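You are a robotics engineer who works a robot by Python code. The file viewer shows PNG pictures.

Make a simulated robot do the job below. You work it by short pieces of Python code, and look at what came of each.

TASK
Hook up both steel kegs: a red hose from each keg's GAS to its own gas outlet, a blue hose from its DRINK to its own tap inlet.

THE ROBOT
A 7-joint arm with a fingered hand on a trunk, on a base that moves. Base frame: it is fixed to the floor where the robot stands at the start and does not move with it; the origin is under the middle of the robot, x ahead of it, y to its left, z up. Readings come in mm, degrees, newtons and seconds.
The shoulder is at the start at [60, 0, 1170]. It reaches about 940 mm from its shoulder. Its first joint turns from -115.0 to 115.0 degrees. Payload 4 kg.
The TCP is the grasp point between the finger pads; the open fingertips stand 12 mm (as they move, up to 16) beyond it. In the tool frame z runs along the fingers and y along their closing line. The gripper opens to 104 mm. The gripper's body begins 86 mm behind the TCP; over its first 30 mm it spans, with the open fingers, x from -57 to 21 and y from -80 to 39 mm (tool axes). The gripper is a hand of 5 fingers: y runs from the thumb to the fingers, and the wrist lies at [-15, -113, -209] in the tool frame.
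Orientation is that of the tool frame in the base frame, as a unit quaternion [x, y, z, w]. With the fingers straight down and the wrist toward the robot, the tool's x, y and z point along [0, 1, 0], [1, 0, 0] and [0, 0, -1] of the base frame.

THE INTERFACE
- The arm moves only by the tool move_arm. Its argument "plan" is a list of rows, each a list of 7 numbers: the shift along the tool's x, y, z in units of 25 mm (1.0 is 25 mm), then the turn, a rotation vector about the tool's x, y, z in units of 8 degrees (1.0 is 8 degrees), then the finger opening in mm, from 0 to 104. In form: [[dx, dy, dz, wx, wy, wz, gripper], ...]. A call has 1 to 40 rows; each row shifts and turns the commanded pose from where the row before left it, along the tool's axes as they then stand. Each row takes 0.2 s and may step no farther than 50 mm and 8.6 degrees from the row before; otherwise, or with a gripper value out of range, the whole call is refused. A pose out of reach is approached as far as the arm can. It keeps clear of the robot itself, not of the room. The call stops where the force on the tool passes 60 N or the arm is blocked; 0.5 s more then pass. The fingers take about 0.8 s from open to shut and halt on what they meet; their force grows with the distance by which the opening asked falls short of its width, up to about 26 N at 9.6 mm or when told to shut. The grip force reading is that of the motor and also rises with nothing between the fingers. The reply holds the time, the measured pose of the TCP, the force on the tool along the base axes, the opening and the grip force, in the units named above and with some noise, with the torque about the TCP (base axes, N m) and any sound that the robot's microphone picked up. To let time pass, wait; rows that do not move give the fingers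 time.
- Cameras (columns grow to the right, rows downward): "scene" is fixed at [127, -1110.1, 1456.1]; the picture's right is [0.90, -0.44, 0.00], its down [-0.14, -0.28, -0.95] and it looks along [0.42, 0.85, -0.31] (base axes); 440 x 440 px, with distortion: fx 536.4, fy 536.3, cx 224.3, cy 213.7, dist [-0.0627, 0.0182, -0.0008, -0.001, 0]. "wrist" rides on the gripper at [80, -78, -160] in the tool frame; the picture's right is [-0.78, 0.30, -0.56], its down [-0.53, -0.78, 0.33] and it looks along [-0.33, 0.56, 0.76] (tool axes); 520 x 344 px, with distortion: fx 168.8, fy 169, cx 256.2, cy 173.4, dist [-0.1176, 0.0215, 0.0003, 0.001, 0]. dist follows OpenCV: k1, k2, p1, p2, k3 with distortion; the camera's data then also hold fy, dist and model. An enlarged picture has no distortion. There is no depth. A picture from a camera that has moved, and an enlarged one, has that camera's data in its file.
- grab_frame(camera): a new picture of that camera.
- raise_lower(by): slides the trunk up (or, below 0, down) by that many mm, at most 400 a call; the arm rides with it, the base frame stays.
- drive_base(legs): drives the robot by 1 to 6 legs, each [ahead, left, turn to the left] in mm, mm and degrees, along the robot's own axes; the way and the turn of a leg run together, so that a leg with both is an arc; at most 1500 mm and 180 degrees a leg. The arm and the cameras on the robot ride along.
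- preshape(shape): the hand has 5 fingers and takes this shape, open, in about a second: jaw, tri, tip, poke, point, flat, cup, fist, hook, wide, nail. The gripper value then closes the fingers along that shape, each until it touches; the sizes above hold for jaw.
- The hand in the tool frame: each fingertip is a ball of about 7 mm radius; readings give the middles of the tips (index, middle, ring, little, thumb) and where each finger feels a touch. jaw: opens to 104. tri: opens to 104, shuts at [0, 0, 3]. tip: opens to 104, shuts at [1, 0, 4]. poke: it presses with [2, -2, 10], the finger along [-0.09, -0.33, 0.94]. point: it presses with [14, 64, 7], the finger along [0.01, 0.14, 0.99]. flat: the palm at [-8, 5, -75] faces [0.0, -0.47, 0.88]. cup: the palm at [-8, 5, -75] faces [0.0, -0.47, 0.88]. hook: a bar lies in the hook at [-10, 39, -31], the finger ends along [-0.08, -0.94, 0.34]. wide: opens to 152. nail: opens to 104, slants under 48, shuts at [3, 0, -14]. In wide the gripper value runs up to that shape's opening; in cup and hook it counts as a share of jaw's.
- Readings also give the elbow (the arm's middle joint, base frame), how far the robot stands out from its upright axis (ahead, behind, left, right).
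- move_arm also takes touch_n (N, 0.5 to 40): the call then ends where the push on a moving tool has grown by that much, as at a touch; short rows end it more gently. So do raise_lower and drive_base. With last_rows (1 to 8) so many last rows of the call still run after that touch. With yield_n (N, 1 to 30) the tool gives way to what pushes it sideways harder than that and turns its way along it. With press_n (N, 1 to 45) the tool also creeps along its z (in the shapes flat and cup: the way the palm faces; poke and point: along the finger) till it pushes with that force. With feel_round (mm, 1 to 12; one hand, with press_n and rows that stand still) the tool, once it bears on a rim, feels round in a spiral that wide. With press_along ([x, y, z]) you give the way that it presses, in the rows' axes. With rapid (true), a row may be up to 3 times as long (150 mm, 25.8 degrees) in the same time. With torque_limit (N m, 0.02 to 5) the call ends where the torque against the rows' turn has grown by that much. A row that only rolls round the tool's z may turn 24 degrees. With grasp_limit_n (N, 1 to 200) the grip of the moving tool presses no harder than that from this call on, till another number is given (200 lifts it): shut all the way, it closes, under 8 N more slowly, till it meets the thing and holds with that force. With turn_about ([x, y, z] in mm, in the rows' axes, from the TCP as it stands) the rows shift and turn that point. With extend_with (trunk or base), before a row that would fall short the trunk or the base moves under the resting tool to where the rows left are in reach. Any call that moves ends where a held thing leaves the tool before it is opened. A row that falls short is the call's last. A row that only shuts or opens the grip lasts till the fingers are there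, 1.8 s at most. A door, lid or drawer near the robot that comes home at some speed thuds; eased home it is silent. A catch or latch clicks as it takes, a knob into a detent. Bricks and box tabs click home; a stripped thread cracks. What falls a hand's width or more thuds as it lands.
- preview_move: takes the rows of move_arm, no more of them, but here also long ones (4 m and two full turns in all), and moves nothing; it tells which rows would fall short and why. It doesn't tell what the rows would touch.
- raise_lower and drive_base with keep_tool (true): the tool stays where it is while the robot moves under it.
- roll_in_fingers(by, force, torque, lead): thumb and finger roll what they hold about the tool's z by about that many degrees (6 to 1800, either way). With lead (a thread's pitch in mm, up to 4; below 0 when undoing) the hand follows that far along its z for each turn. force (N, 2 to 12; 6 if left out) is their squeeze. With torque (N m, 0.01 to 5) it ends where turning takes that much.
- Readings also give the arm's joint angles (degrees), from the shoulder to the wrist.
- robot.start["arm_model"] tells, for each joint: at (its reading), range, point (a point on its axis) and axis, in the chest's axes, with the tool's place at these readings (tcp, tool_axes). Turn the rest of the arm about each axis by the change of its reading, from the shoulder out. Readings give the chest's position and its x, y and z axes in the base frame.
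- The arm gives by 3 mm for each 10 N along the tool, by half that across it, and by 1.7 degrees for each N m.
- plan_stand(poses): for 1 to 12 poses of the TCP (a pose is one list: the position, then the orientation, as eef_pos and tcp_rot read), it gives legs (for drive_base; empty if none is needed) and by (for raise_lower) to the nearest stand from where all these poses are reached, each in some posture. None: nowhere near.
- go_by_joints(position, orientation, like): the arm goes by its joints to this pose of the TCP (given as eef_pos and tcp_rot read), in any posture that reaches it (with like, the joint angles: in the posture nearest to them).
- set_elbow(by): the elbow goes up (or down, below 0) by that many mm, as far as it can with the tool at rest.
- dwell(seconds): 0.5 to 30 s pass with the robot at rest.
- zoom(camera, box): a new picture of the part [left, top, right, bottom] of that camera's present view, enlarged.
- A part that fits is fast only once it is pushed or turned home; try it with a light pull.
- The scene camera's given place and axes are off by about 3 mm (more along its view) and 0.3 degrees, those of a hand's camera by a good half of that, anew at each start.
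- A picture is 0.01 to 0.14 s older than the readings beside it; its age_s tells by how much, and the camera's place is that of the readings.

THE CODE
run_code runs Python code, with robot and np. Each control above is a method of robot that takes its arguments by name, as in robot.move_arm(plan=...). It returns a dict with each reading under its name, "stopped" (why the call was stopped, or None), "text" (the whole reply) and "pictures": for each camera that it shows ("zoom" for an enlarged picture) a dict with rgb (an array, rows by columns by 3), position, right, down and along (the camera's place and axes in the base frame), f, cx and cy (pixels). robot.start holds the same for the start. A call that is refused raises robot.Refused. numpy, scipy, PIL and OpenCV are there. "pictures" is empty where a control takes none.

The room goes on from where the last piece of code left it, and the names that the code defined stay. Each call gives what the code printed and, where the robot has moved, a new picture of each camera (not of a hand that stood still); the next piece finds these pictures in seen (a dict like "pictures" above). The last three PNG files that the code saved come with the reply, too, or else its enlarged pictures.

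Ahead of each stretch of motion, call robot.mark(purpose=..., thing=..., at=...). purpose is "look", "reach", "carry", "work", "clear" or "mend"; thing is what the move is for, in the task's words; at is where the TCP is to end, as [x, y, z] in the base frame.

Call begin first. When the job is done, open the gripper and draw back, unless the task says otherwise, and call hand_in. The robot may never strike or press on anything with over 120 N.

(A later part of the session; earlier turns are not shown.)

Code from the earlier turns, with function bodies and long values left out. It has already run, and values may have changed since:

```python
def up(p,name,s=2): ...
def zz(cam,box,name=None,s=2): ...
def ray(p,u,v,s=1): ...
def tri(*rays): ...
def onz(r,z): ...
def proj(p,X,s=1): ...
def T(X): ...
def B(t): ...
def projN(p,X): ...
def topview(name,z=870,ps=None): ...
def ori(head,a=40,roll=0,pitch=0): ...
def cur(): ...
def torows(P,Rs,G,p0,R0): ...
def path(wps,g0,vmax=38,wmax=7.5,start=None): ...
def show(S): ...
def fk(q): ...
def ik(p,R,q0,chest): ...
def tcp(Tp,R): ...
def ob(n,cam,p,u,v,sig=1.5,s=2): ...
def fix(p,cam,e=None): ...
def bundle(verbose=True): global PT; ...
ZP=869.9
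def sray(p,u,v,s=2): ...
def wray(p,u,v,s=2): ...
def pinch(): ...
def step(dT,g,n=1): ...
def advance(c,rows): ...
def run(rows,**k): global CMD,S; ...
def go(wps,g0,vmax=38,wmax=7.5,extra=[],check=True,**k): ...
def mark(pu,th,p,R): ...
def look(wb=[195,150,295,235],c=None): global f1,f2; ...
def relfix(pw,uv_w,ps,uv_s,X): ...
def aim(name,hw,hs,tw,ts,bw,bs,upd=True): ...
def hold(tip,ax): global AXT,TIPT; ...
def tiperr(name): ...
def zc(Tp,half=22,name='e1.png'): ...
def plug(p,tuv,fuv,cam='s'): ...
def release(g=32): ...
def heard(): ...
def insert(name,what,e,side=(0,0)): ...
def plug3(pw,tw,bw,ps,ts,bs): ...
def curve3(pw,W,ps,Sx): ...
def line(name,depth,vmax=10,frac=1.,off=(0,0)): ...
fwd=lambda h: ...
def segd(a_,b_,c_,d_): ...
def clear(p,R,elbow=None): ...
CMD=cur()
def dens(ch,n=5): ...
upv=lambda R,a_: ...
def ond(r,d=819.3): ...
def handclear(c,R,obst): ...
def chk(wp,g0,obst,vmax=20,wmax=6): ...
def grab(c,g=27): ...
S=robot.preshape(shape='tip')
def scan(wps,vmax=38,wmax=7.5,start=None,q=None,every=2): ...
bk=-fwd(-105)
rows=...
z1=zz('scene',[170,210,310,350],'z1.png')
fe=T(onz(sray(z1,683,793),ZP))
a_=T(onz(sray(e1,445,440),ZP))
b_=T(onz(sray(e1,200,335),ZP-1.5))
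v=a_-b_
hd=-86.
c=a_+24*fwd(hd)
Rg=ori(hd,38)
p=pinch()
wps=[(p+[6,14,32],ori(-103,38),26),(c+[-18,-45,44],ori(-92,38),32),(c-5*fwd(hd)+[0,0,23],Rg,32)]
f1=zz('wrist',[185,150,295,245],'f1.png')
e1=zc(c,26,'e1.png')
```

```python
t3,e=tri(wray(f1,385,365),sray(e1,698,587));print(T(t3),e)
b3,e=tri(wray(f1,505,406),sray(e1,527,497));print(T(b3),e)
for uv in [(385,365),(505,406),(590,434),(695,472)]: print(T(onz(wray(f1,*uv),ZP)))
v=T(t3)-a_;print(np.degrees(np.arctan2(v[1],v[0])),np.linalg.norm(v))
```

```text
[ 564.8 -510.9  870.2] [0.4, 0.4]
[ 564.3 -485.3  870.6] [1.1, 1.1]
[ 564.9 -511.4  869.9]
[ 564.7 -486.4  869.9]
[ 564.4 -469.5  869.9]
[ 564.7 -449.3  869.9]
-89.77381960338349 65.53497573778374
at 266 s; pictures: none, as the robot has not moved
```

```python
c=np.array([564.7,-469.3,869.9]);hd=-89.8;Rg=ori(hd,38,-2.5)
off=T(cur()[0]-CMD[0]);print(off)
tg=c-4*fwd(hd)+[0,0,-1.3]-np.array([off[0],off[1]*0.7,0])
go([(tg+[0,0,9],Rg,29),(tg,Rg,25)],32,vmax=9,wmax=3,extra=[[0,0,0,0,0,0,25]]*2)
print(S['fingertips'],S.get('touch'),S['text'].split('\n')[3:5])
f1=zz('wrist',[195,150,295,235],'f1.png')
e1=zc(c,26,'e1.png')
```

```text
[ 0.4 -2.9  0.6]
stop None | T [ 565.  -462.3  871.6] F(T) [-0.3  0.3  5.2] tq [-0.04, 0.11, 0.0] w 22.5 gf 0.1 
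  q [12.5, 71.3, 27.2, 74.3, 120.0, -89.3, 35.6] elbow [ 434.  -373.9 1287.4] chest z 1174.5 {'touch': [[-4.6, 19.7, 10.0], None, None, None, None]}
  pinch [ 565.8 -464.7  868.9] meas-cmd [ 1.5 -1.5  0.2] [-0.3  0.1 -0.2]
[[-0.2, 18.9, 3.5], [-9.9, -3.7, -47.2], [-25.3, -7.1, -54.7], [-36.2, -7.3, -62.4], [0.1, -19.5, 2.6]] [[-4.6, 19.7, 10.0], None, None, None, None] ['force: [-0.4, 0.2, 5.2]', 'mean force: [-0.25, -0.21, 3.91]']
at 268 s; pictures: scene, wrist, f1.png, e1.png
```

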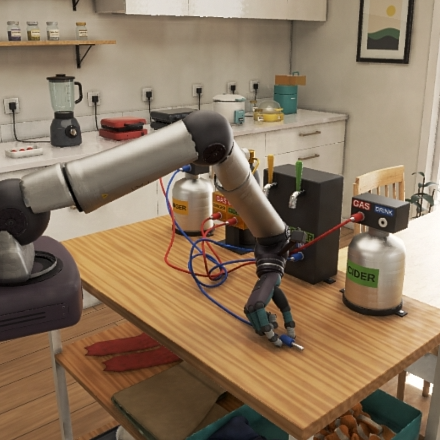

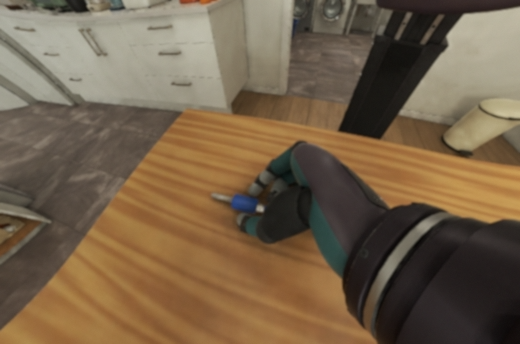

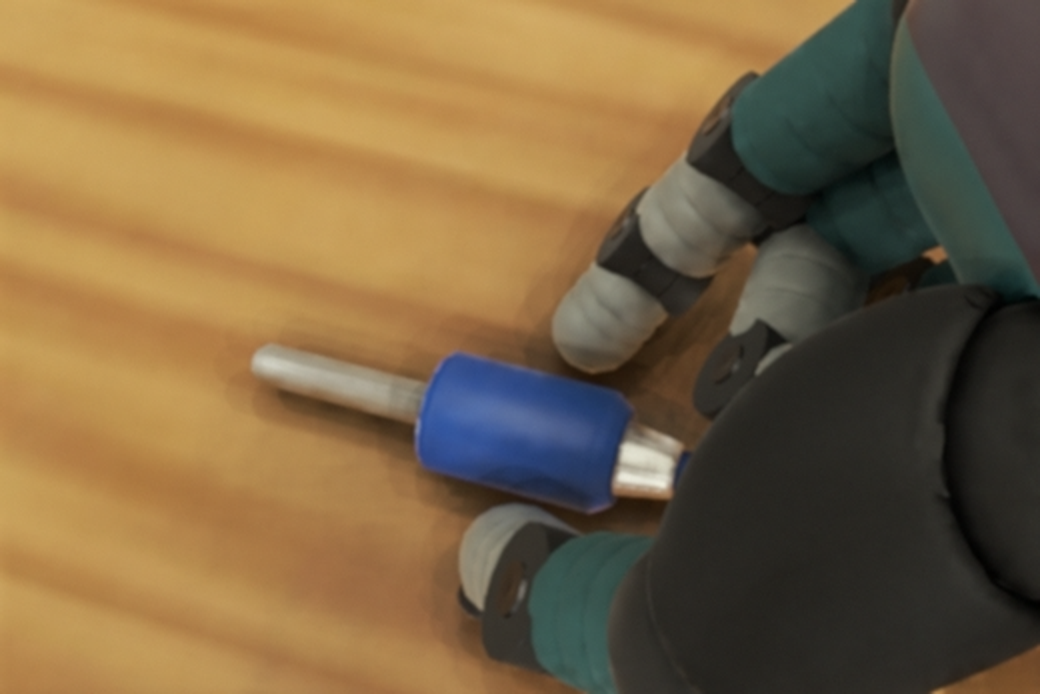

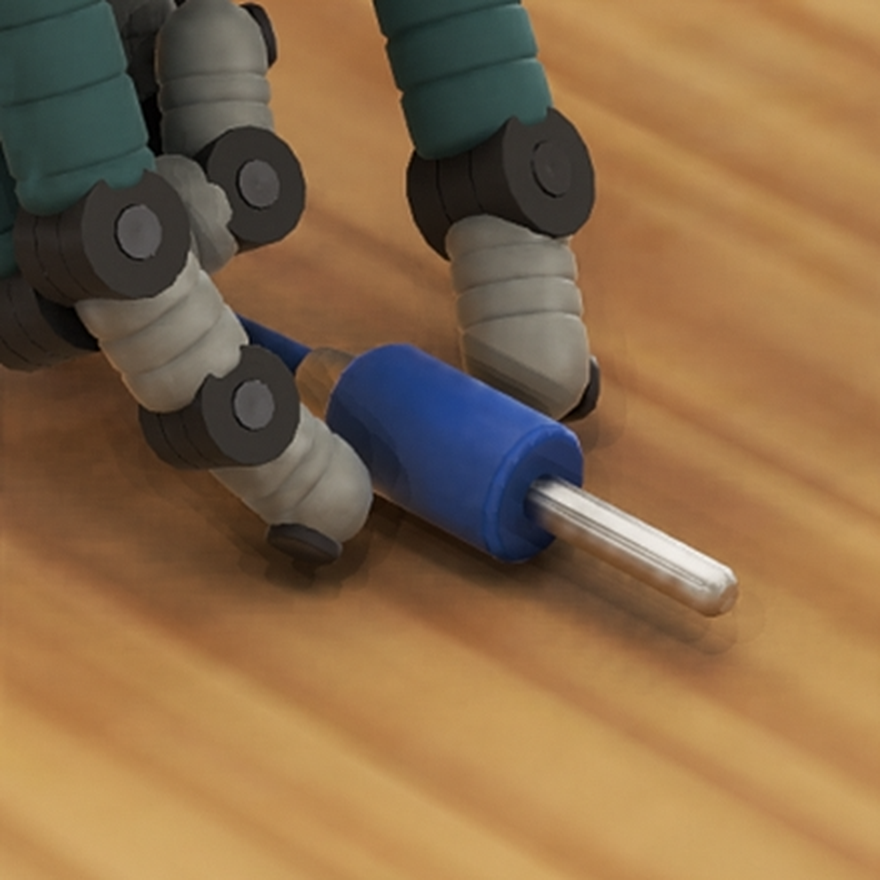

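```python
rows=step([-0.4,-0.4,0],20)+step([-0.3,-0.3,0],14)+[[0,0,0,0,0,0,0],[0,0,0,0,0,0,0]]
run(rows,grasp_limit_n=11)
print(S['fingertips'],S.get('touch'),S['text'].split('\n')[3:5])
f1=zz('wrist',[195,150,295,235],'f1.png')
e1=zc(c,26,'e1.png')
```

```text
stop None | T [ 562.7 -462.7  872.1] F(T) [ 0.8 -0.4 -0.1] tq [-0.01, -0.02, 0.01] w 14.6 gf 5.1 
  q [12.8, 71.1, 27.2, 74.7, 120.0, -89.0, 35.6] elbow [ 432.9 -371.3 1287.6] chest z 1174.5 {'touch': [[0.0, 8.8, 4.1], None, None, None, [0.1, -9.0, 3.2]]}
  pinch [ 563.5 -465.1  869.3] meas-cmd [-0.1 -1.2  0.7] [-0.1  0.2  0. ]
[[1.8, 14.1, 3.9], [-8.1, -3.2, -56.9], [-25.7, -6.6, -62.5], [-35.8, -7.9, -68.3], [0.9, -15.4, 3.8]] [[0.0, 8.8, 4.1], None, None, None, [0.1, -9.0, 3.2]] ['force: [0.9, -0.2, -0.1]', 'mean force: [0.16, 0.42, 0.77]']
at 269 s; pictures: scene, wrist, f1.png, e1.png
```

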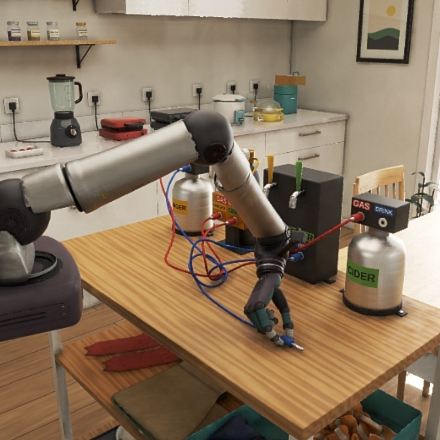

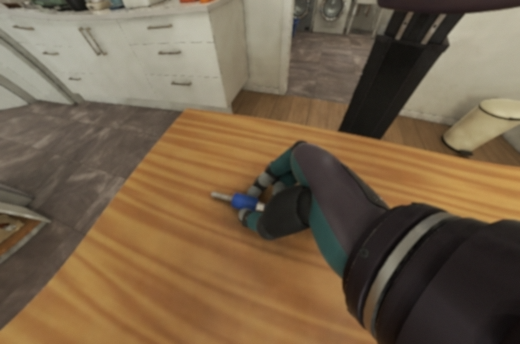

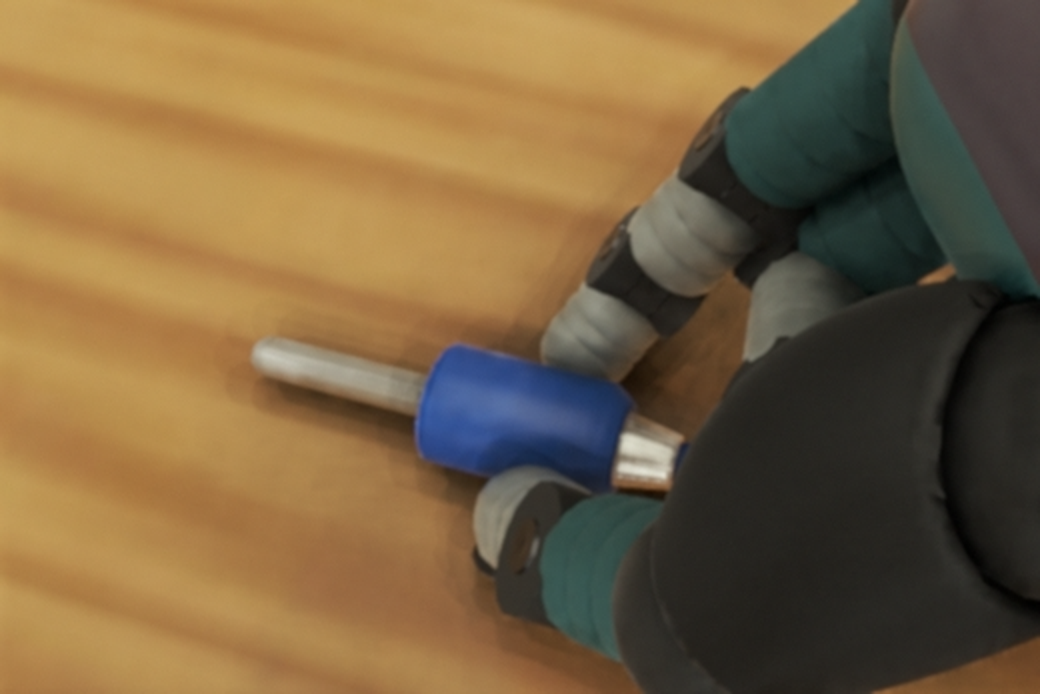

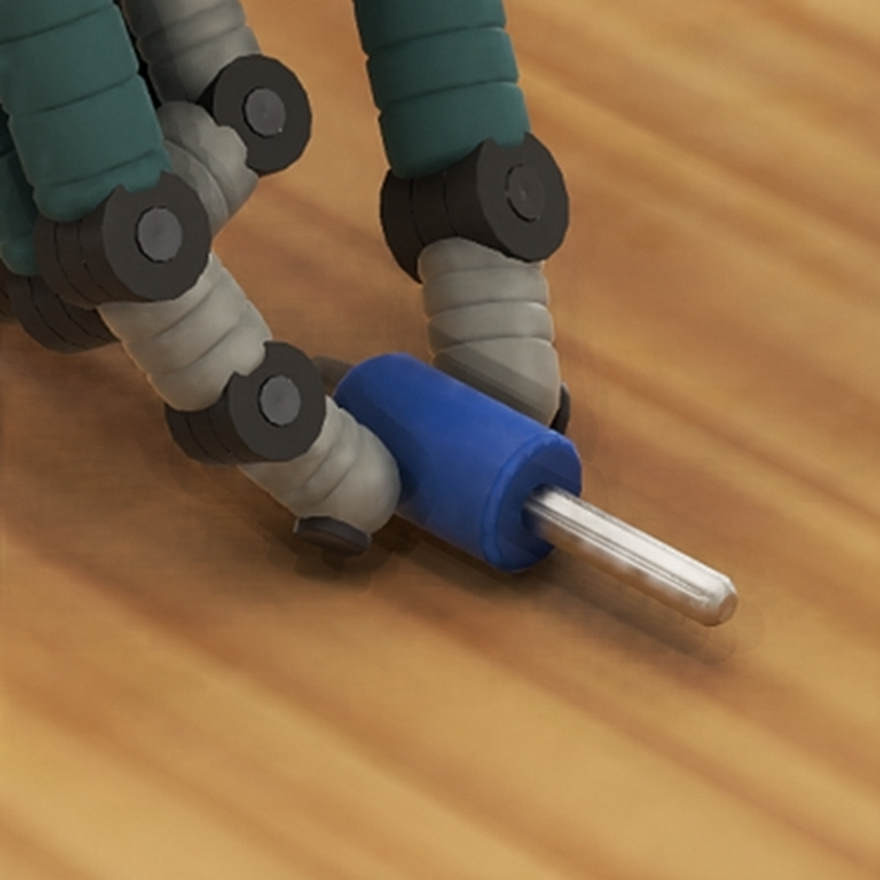

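```python
run(step([0,0,-1.0],0,2)+[[0,0,0,0,0,0,0]]*2,grasp_limit_n=12)
print(S['fingertips'],S.get('touch'),S['text'].split('\n')[3:5])
f1=zz('wrist',[195,150,295,235],'f1.png')
e1=zc(c,26,'e1.png')
```

```text
stop None | T [ 563.  -463.6  872.4] F(T) [-0.6 -0.   5.3] tq [-0.01, 0.08, 0.0] w 14.8 gf 12.5 
  q [12.7, 71.3, 27.1, 74.5, 119.9, -89.1, 35.5] elbow [ 432.3 -373.5 1286.9] chest z 1174.5 {'touch': [[-1.2, 10.0, 6.7], None, None, None, [0.2, -9.2, 3.3]]}
  pinch [ 563.8 -466.1  869.7] meas-cmd [ 0.2 -2.1  2. ] [-0.3  0.1 -0.2]
[[0.8, 13.2, 4.1], [-7.9, -3.1, -58.9], [-24.9, -4.8, -64.8], [-36.5, -5.5, -70.4], [-0.2, -14.5, 2.8]] [[-1.2, 10.0, 6.7], None, None, None, [0.2, -9.2, 3.3]] ['force: [-0.6, -0.2, 5.3]', 'mean force: [-0.63, 0.05, 4.07]']
at 271 s; pictures: scene, wrist, f1.png, e1.png
```

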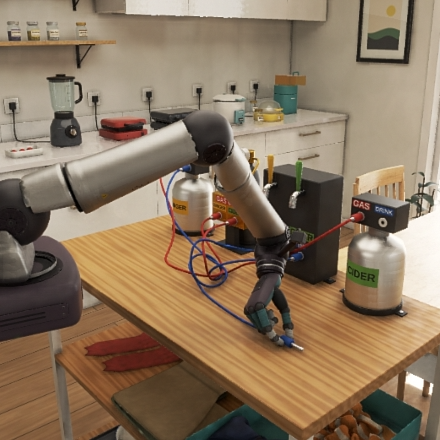

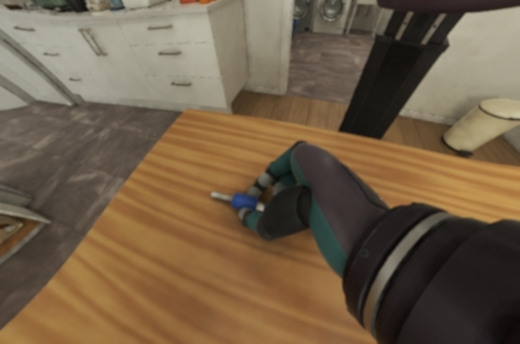

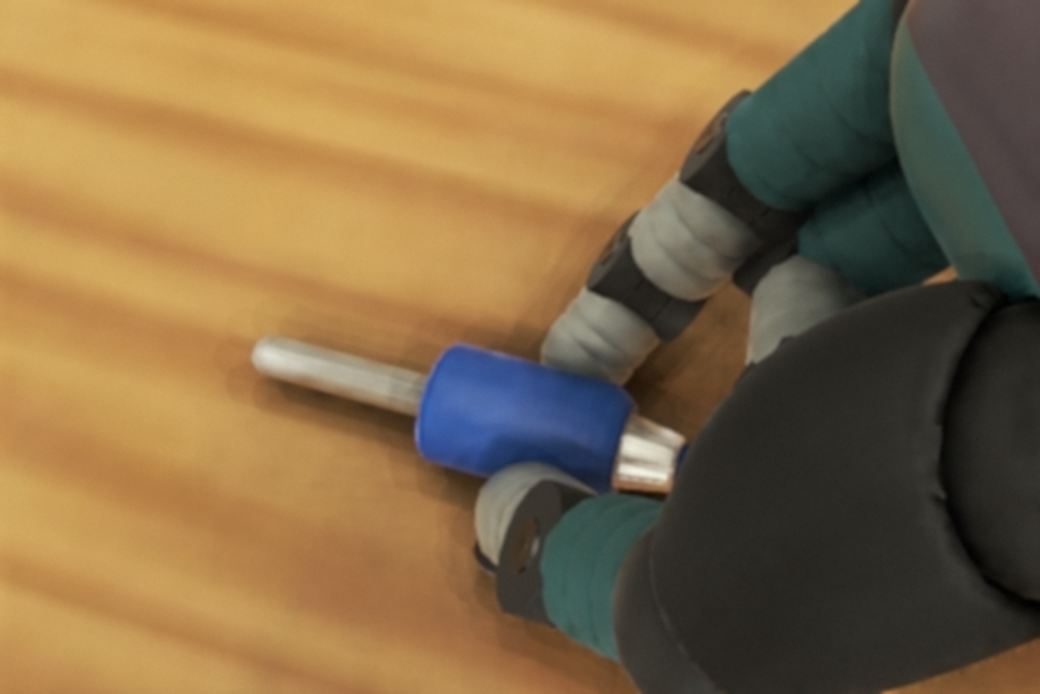

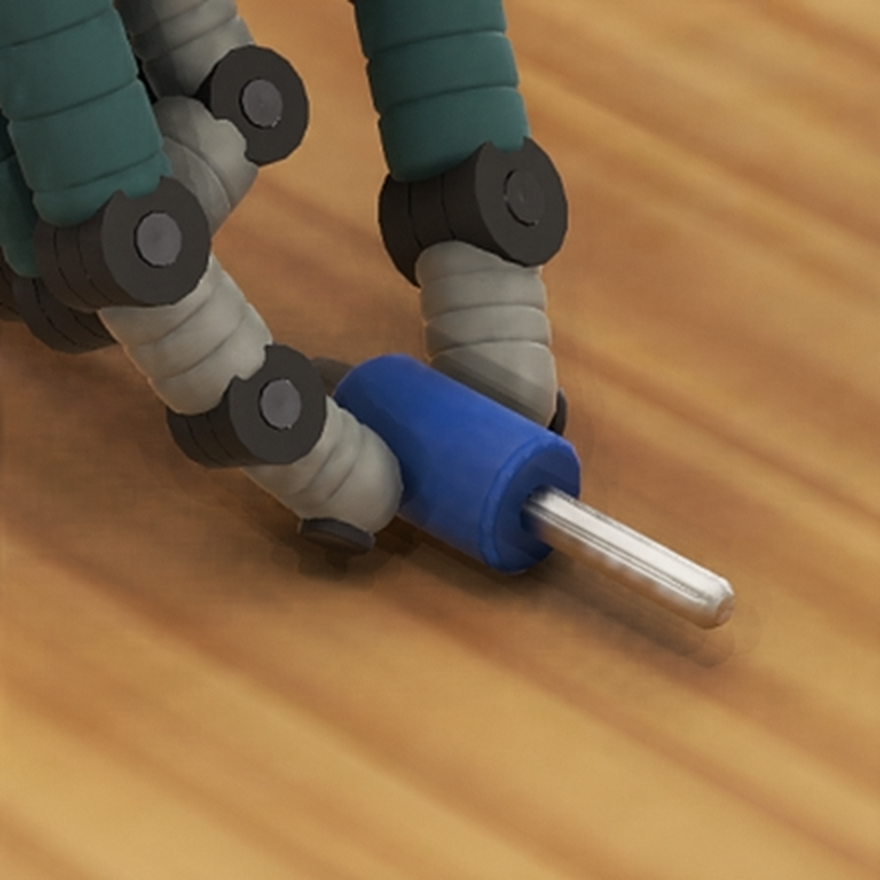

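```python
z1=zz('scene',[230,180,390,340],'z1.png')
sock=T(PT['CkD'])
p0=pinch()
wpa=[(p0+[0,-4,14],ori(-90,38,-2),0),(np.array([575,-520,925.]),ori(-90,38,0),0),(np.array([615,-560,1010.]),ori(-78,38,0,6),0),(np.array([672,-548,1064.]),ori(-42,38,0,2),0),(sock-[98,10,0],ori(-10,38,0,-4),0),(sock-[66,0,0],ori(0,38,0,-6),0)]
for p_,R_,g in [(p0,CMD[1],0)]+wpa:
    P=tcp(p_,R_);print(p_,'wrist',T(P+R_.apply([-15,-113,-209])),'cuff',T(P+R_.apply([-15,-71,-153])),'cam',T(P+R_.apply([85,-86,-171])))
st,q,_=scan(wpa,18,5)
```

```text
[ 563.8 -466.1  869.7] wrist [ 668.6 -322.8 1032.7] cuff [ 628.7 -357.4  986.7] cam [ 640.6 -425.1 1063.1]
[ 563.8 -470.1  883.7] wrist [ 670.5 -327.1 1045.7] cuff [ 630.1 -361.6 1000.2] cam [ 642.4 -429.3 1076.4]
[ 575. -520.  925.] wrist [ 687.3 -377.1 1083.3] cuff [ 645.3 -411.5 1039.1] cam [ 660.3 -479.3 1114.9]
[ 615. -560. 1010.] wrist [ 691.9 -381.4 1152.4] cuff [ 658.9 -428.2 1112.2] cam [ 685.9 -483.2 1194.6]
[ 672. -548. 1064.] wrist [ 636.9 -365.3 1217.2] cuff [ 635.5 -420.6 1174.3] cam [ 693.9 -452.9 1252.3]
[ 718.8 -518.4 1077. ] wrist [ 608.8 -384.9 1244.8] cuff [ 632.3 -431.7 1198.4] cam [ 706.6 -429.6 1269.2]
[ 750.8 -508.4 1077. ] wrist [ 625.2 -396.1 1249.3] cuff [ 654.9 -438.1 1201.8] cam [ 730.1 -423.1 1270.1]
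2 [ 563.1 -469.4  889.1] [  1.  66.   7.  75. 137. -81.  27.] 0.0 {'wrist': ('spC', 64), 'fore': ('spC', 64)}
4 [ 567.5 -496.7  910.6] [ -0.  65.   2.  72. 140. -82.  20.] 0.0 {'wrist': ('spC', 69), 'fore': ('spC', 69)}
6 [ 576.3 -520.9  932.7] [  1.  64.   0.  69. 139. -84.  15.] 0.0 {'wrist': ('spC', 77), 'fore': ('spC', 77)}
8 [ 588.5 -538.1  962.9] [  1.  61.  -0.  69. 136. -83.  13.] 0.0 {'wrist': ('spC', 81), 'fore': ('spC', 81)}
10 [ 602.7 -551.8  994.1] [  1.  59.  -0.  69. 132. -83.  10.] 0.0 {'wrist': ('spC', 84), 'fore': ('spC', 84)}
12 [ 617.3 -558.3 1017.2] [  1.  56.  -0.  71. 128. -81.   7.] 0.0 {'wrist': ('spC', 88), 'fore': ('spC', 88)}
14 [ 632.2 -558.3 1035.5] [  1.  52.   0.  75. 124. -75.   2.] 0.0 {}
16 [ 647.2 -554.8 1051. ] [  1.  48.   0.  79. 120. -69.  -3.] 0.0 {}
18 [ 662.  -549.6 1062.6] [  1.  45.   0.  83. 117. -62.  -8.] 0.0 {}
20 [ 675.8 -544.2 1069.5] [  2.  42.   0.  85. 114. -55. -13.] 0.0 {}
22 [ 687.7 -536.6 1074.8] [  3.  40.   1.  88. 112. -48. -20.] 0.0 {}
24 [ 700.5 -527.5 1078.5] [  4.  38.   1.  89. 111. -41. -27.] 0.0 {}
26 [ 717.8 -518.1 1079.9] [  5.  38.   1.  88. 112. -35. -36.] 0.0 {}
28 [ 742.9 -510.6 1080. ] [  6.  39.   2.  85. 116. -30. -47.] 0.0 {}
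29 [ 748.7 -509.1 1080. ] [  6.  40.   1.  84. 117. -29. -50.] 0.0 {}
at 271 s; pictures: z1.png
```

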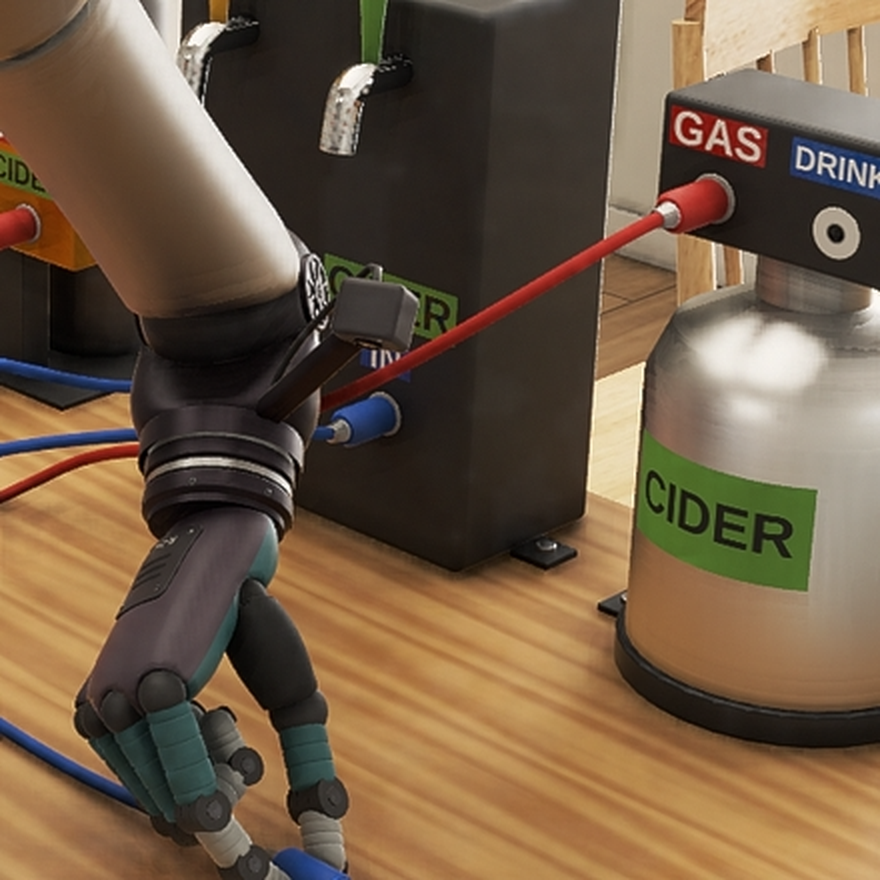

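```python
mark('carry','blue hose plug to the cider keg DRINK',sock-[66,0,0],ori(0,38,0,-6))
go([(p0+[0,-3,14],ori(-90,38,-2),0),(np.array([568,-515,935.]),ori(-91,38,0,2),0)],0,vmax=13,wmax=3.5,grasp_limit_n=12)
print(S['fingertips'],S.get('touch'),S['text'].split('\n')[3:5])
f1=zz('wrist',[195,150,295,235],'f1.png')
e1=zc(pinch(),26,'e1.png')
z1=zz('scene',[170,180,370,380],'z1.png')
```

```text
stop None | T [ 567.5 -512.8  937.9] F(T) [ 0.2 -0.6 -0.7] tq [0.02, 0.01, -0.04] w 16.4 gf 5.5 
  q [15.6, 66.0, 26.2, 71.3, 120.0, -95.0, 27.7] elbow [ 414.4 -382.7 1317. ] chest z 1174.5 {'touch': [[0.9, 8.8, 4.2], None, None, None, [-0.1, -8.8, 2.9]]}
  pinch [ 568.2 -515.3  935.2] meas-cmd [ 0.2 -0.3  0.2] [-0.1 -0.1 -0.3]
[[-0.1, 14.3, 4.1], [-8.0, -3.2, -58.0], [-24.9, -4.8, -64.8], [-36.5, -5.5, -70.4], [-0.2, -15.3, 2.9]] [[0.9, 8.8, 4.2], None, None, None, [-0.1, -8.8, 2.9]] ['force: [0.3, -0.5, -0.7]', 'torque: [0.02, 0.01, -0.04]']
at 273 s; pictures: scene, wrist, f1.png, e1.png, z1.png
```

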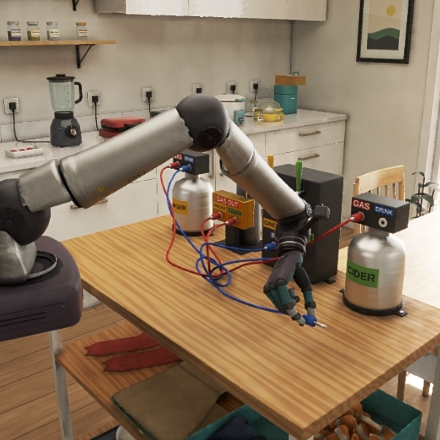

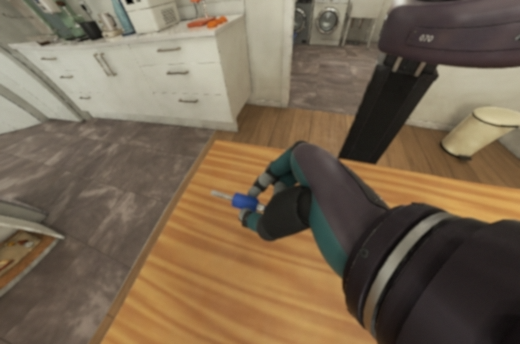

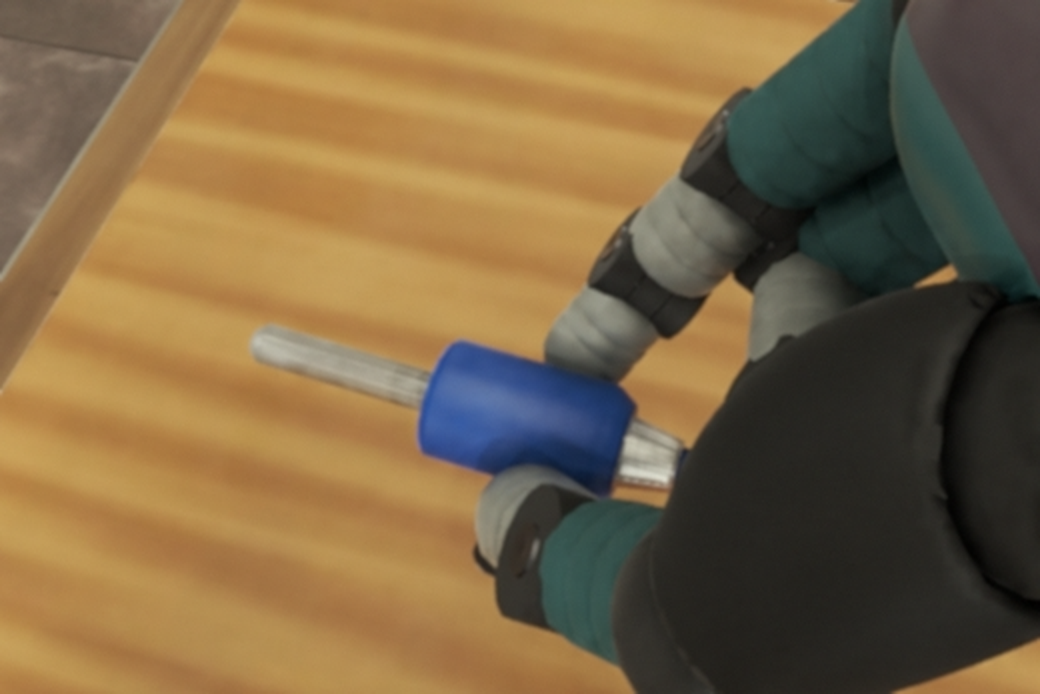

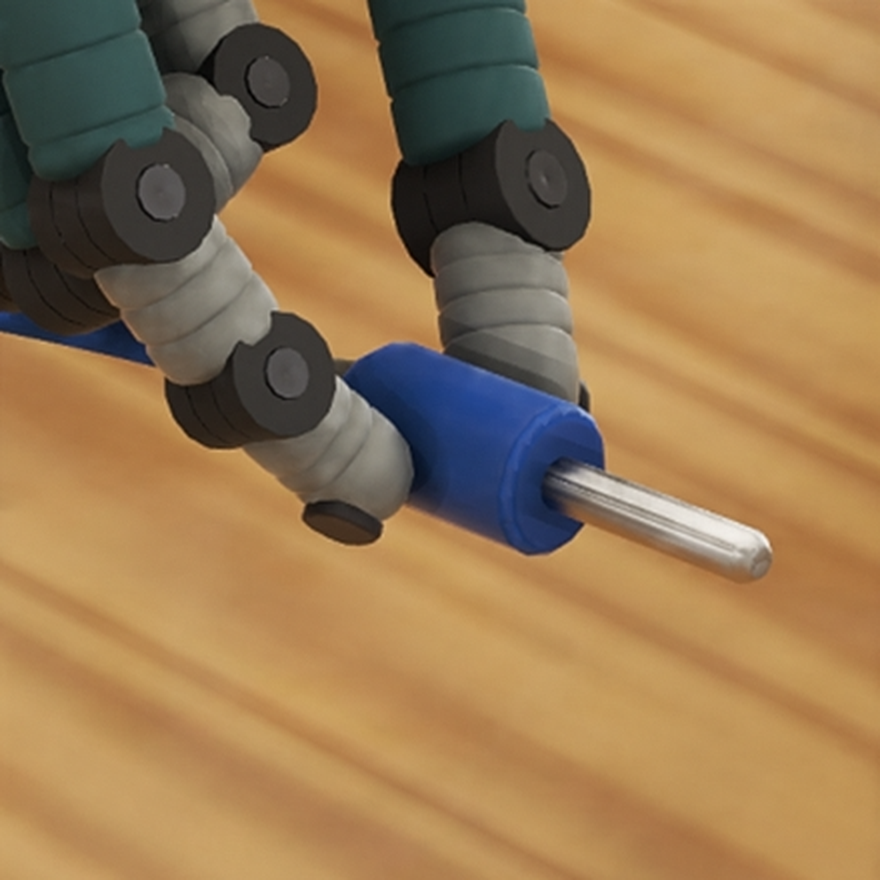

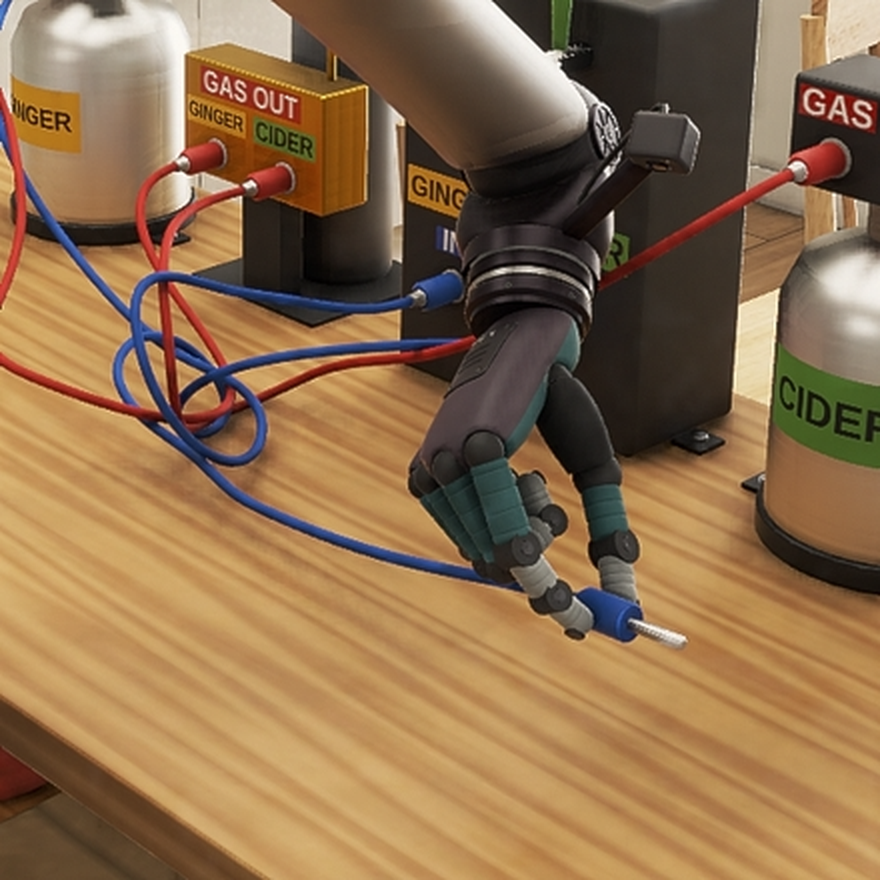

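```python
wpa=[(np.array([605,-552,1012.]),ori(-82,38,0,8),0),(np.array([665,-546,1064.]),ori(-46,38,0,4),0),(sock-[100,10,0],ori(-10,38,0,-4),0),(sock-[68,0,0],ori(2,38,0,-6),0)]
go(wpa,0,vmax=18,wmax=5,grasp_limit_n=18)
print(S['fingertips'],S.get('touch'),S['text'].split('\n')[3:5])
z1=zz('scene',[180,150,400,370],'z1.png')
look()
```

```text
stop None | T [ 745.1 -510.6 1079.9] F(T) [ 0.2  1.1 -0.3] tq [0.02, -0.01, -0.06] w 13.5 gf 17.8 
  q [29.8, 44.3, 36.2, 85.2, 92.6, -42.5, -43.1] elbow [ 311.6 -392.8 1426. ] chest z 1174.5 {'touch': [[11.1, 7.1, 4.4], None, None, None, [6.2, -10.2, 3.8]]}
  pinch [ 747.3 -509.8 1076.9] meas-cmd [-1.5 -1.4 -0.1] [-0.3 -0.2 -0.1]
[[11.5, 11.3, 3.9], [-7.8, -2.8, -59.4], [-25.0, -4.9, -65.6], [-36.5, -4.5, -71.5], [6.8, -15.6, 3.6]] [[11.1, 7.1, 4.4], None, None, None, [6.2, -10.2, 3.8]] ['force: [-0.1, 1.1, -0.3]', 'torque: [0.02, -0.01, -0.06]']
at 279 s; pictures: scene, wrist, z1.png, f1.png, f2.png
```

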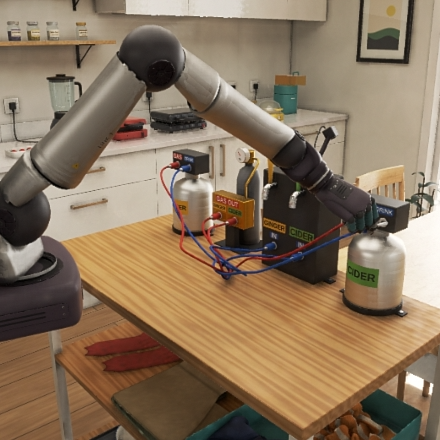

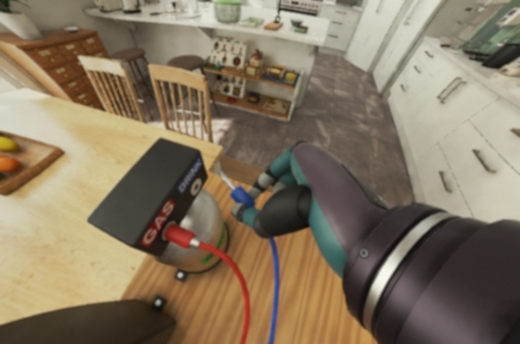

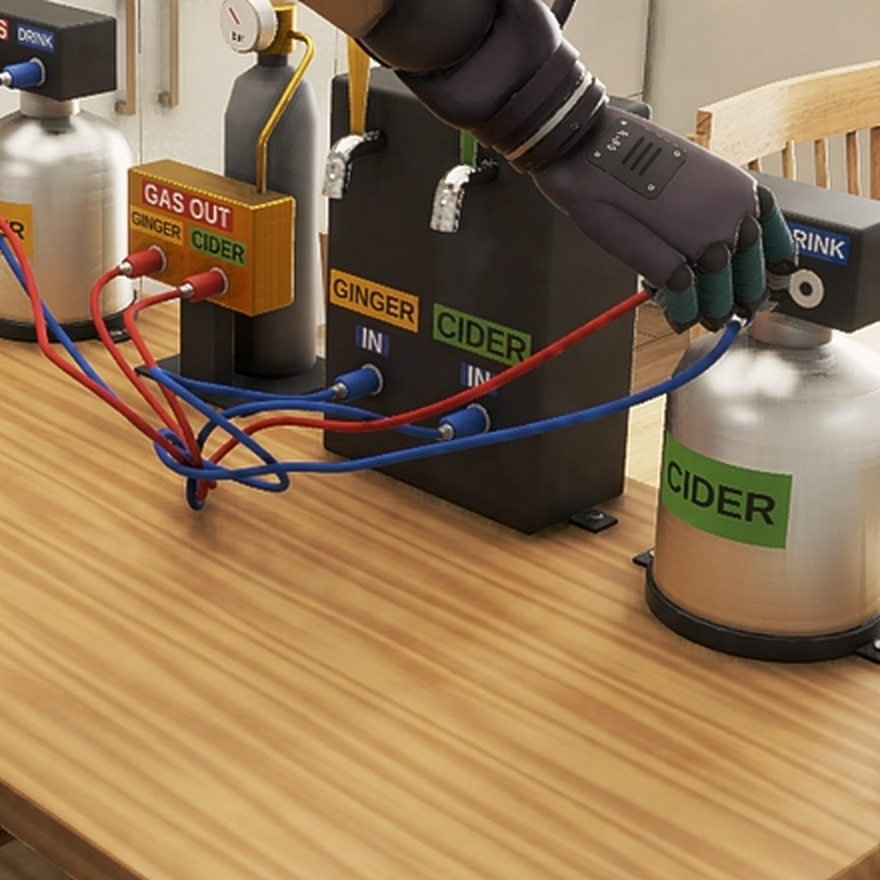

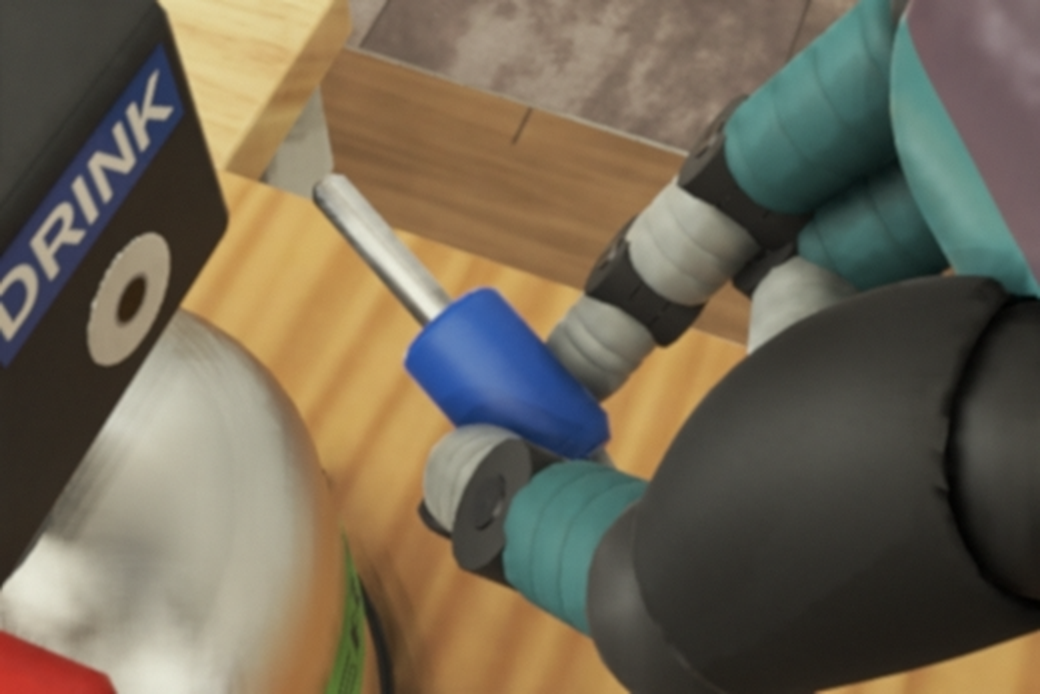

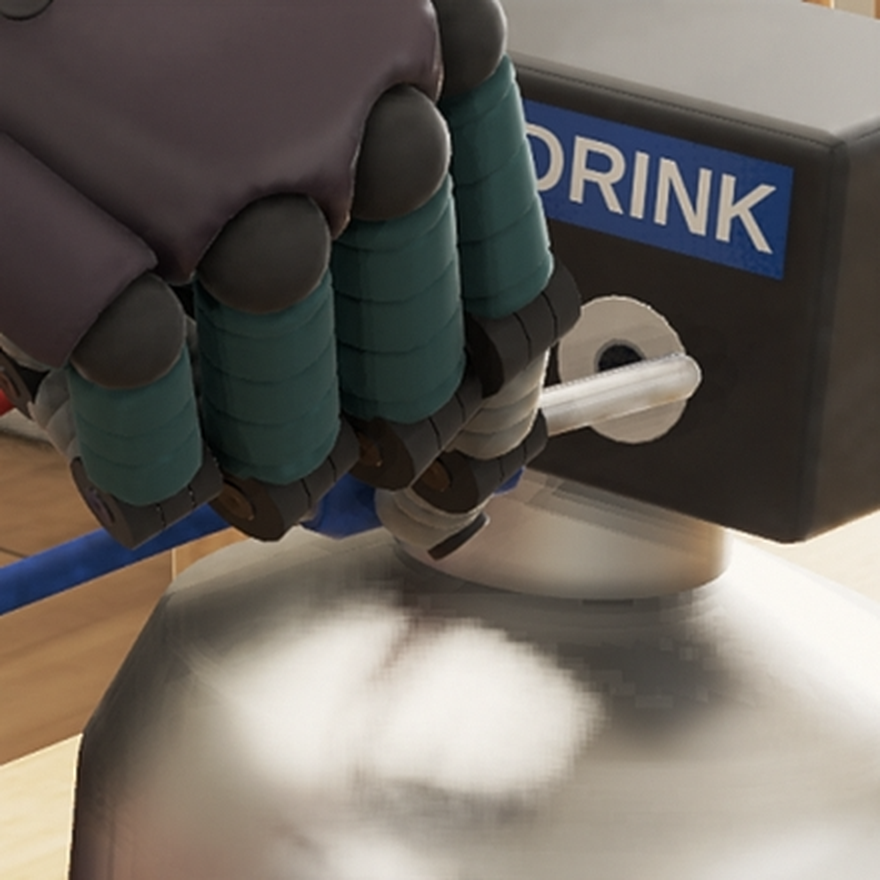

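```python
tip,ax=aim('CkD',(131,299),(621,369),(331,191),(680,378),(440,314),(548,412));hold(tip,ax)
p,R=cur();tc=np.mean([S['touch'][0],S['touch'][4]],axis=0);X=T(p+R.apply(tc));print('contact mid',X);v=T(tip)-X;print(np.linalg.norm(v),np.degrees(np.arctan2(v[1],v[0])),np.degrees(np.arcsin(v[2]/np.linalg.norm(v))))
for k in (0,4): print(T(p+R.apply(S['touch'][k])),T(p+R.apply(S['fingertips'][k])))
w1=zz('wrist',[120,100,380,344],'w1.png')
w2=zz('wrist',[215,175,275,225],'w2.png')
```

```text
err [-2.67, 1.91, 7.59, -0.08, 0.19, 0.03] [0.76, 1.09, -0.53, 0.04, 0.26, -0.0] rms 0.661026004904534
hole [ 817.1 -508.4 1076.9] tip [ 793.8 -531.6 1086.9] [0.1, 0.1] tip-hole [-23.3 -23.2   9.9] tip-pinch [ 46.5 -21.8  10. ] yaw -27.1 pitch 9.3
contact mid [ 754.6 -508.7 1081. ]
45.77248928048688 -30.288148412228992 7.34201733737948
[ 757.1 -517.2 1082.1] [ 757.3 -521.4 1082.8]
[ 752.1 -500.1 1079.9] [ 752.3 -494.7 1080.4]
at 279 s; pictures: w1.png, w2.png
```

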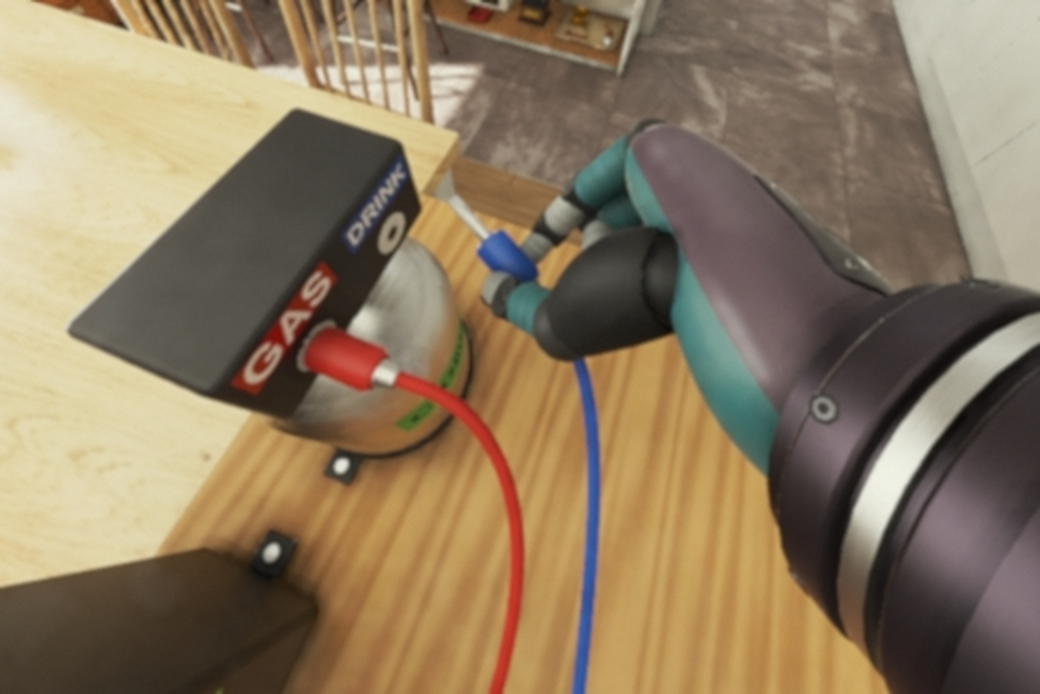

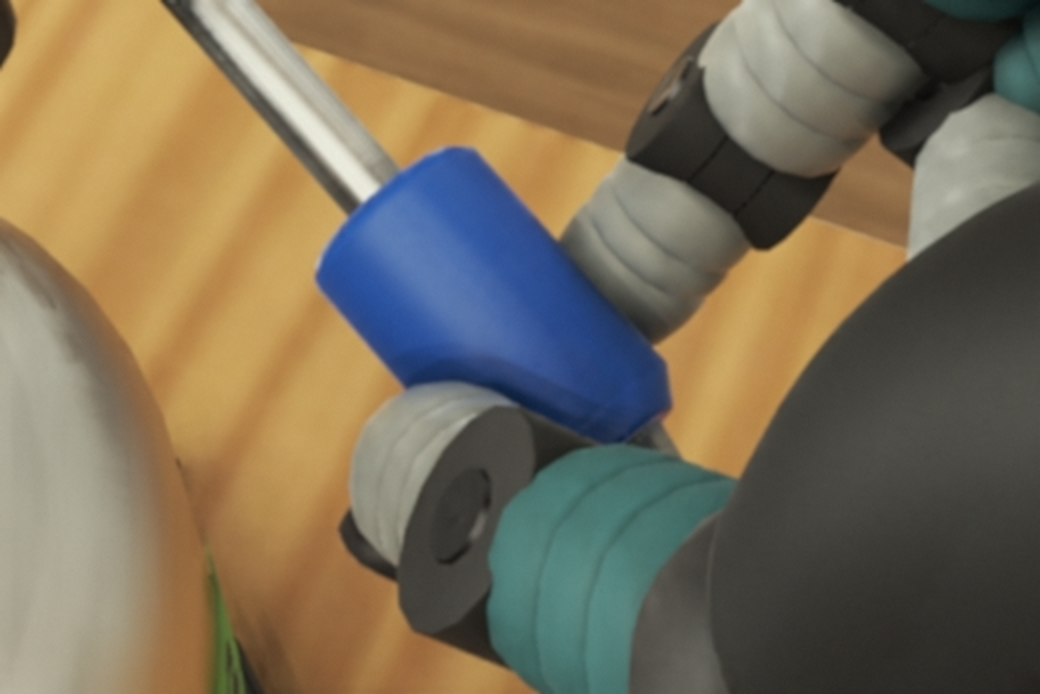

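```python
run([[0,0,0,0,0,0,0]]*3,grasp_limit_n=24)
print(S['fingertips'],S.get('touch'),S['text'].split('\n')[3:6])
look()
```

```text
stop None | T [ 745.1 -510.7 1079.8] F(T) [-0.7 -0.5 -1. ] tq [0.01, -0.01, -0.01] w 12.2 gf 23.7 
  q [29.8, 44.3, 36.2, 85.2, 92.6, -42.5, -43.1] elbow [ 311.6 -392.8 1426. ] chest z 1174.5 {'touch': [[2.0, 9.3, 3.7], None, None, None, [5.0, -9.4, 3.6]]}
  pinch [ 747.2 -510.  1076.8] meas-cmd [-1.6 -1.6 -0.2] [-0.3 -0.2 -0.1]
[[0.9, 11.6, 3.3], [-7.8, -2.8, -59.4], [-25.0, -4.9, -65.6], [-36.5, -4.5, -71.5], [6.5, -13.3, 2.6]] [[2.0, 9.3, 3.7], None, None, None, [5.0, -9.4, 3.6]] ['force: [-0.5, -0.7, -1.0]', 'mean force: [-0.32, 0.39, -0.64]', 'torque: [0.01, -0.01, -0.01]']
at 281 s; pictures: scene, wrist, f1.png, f2.png
```

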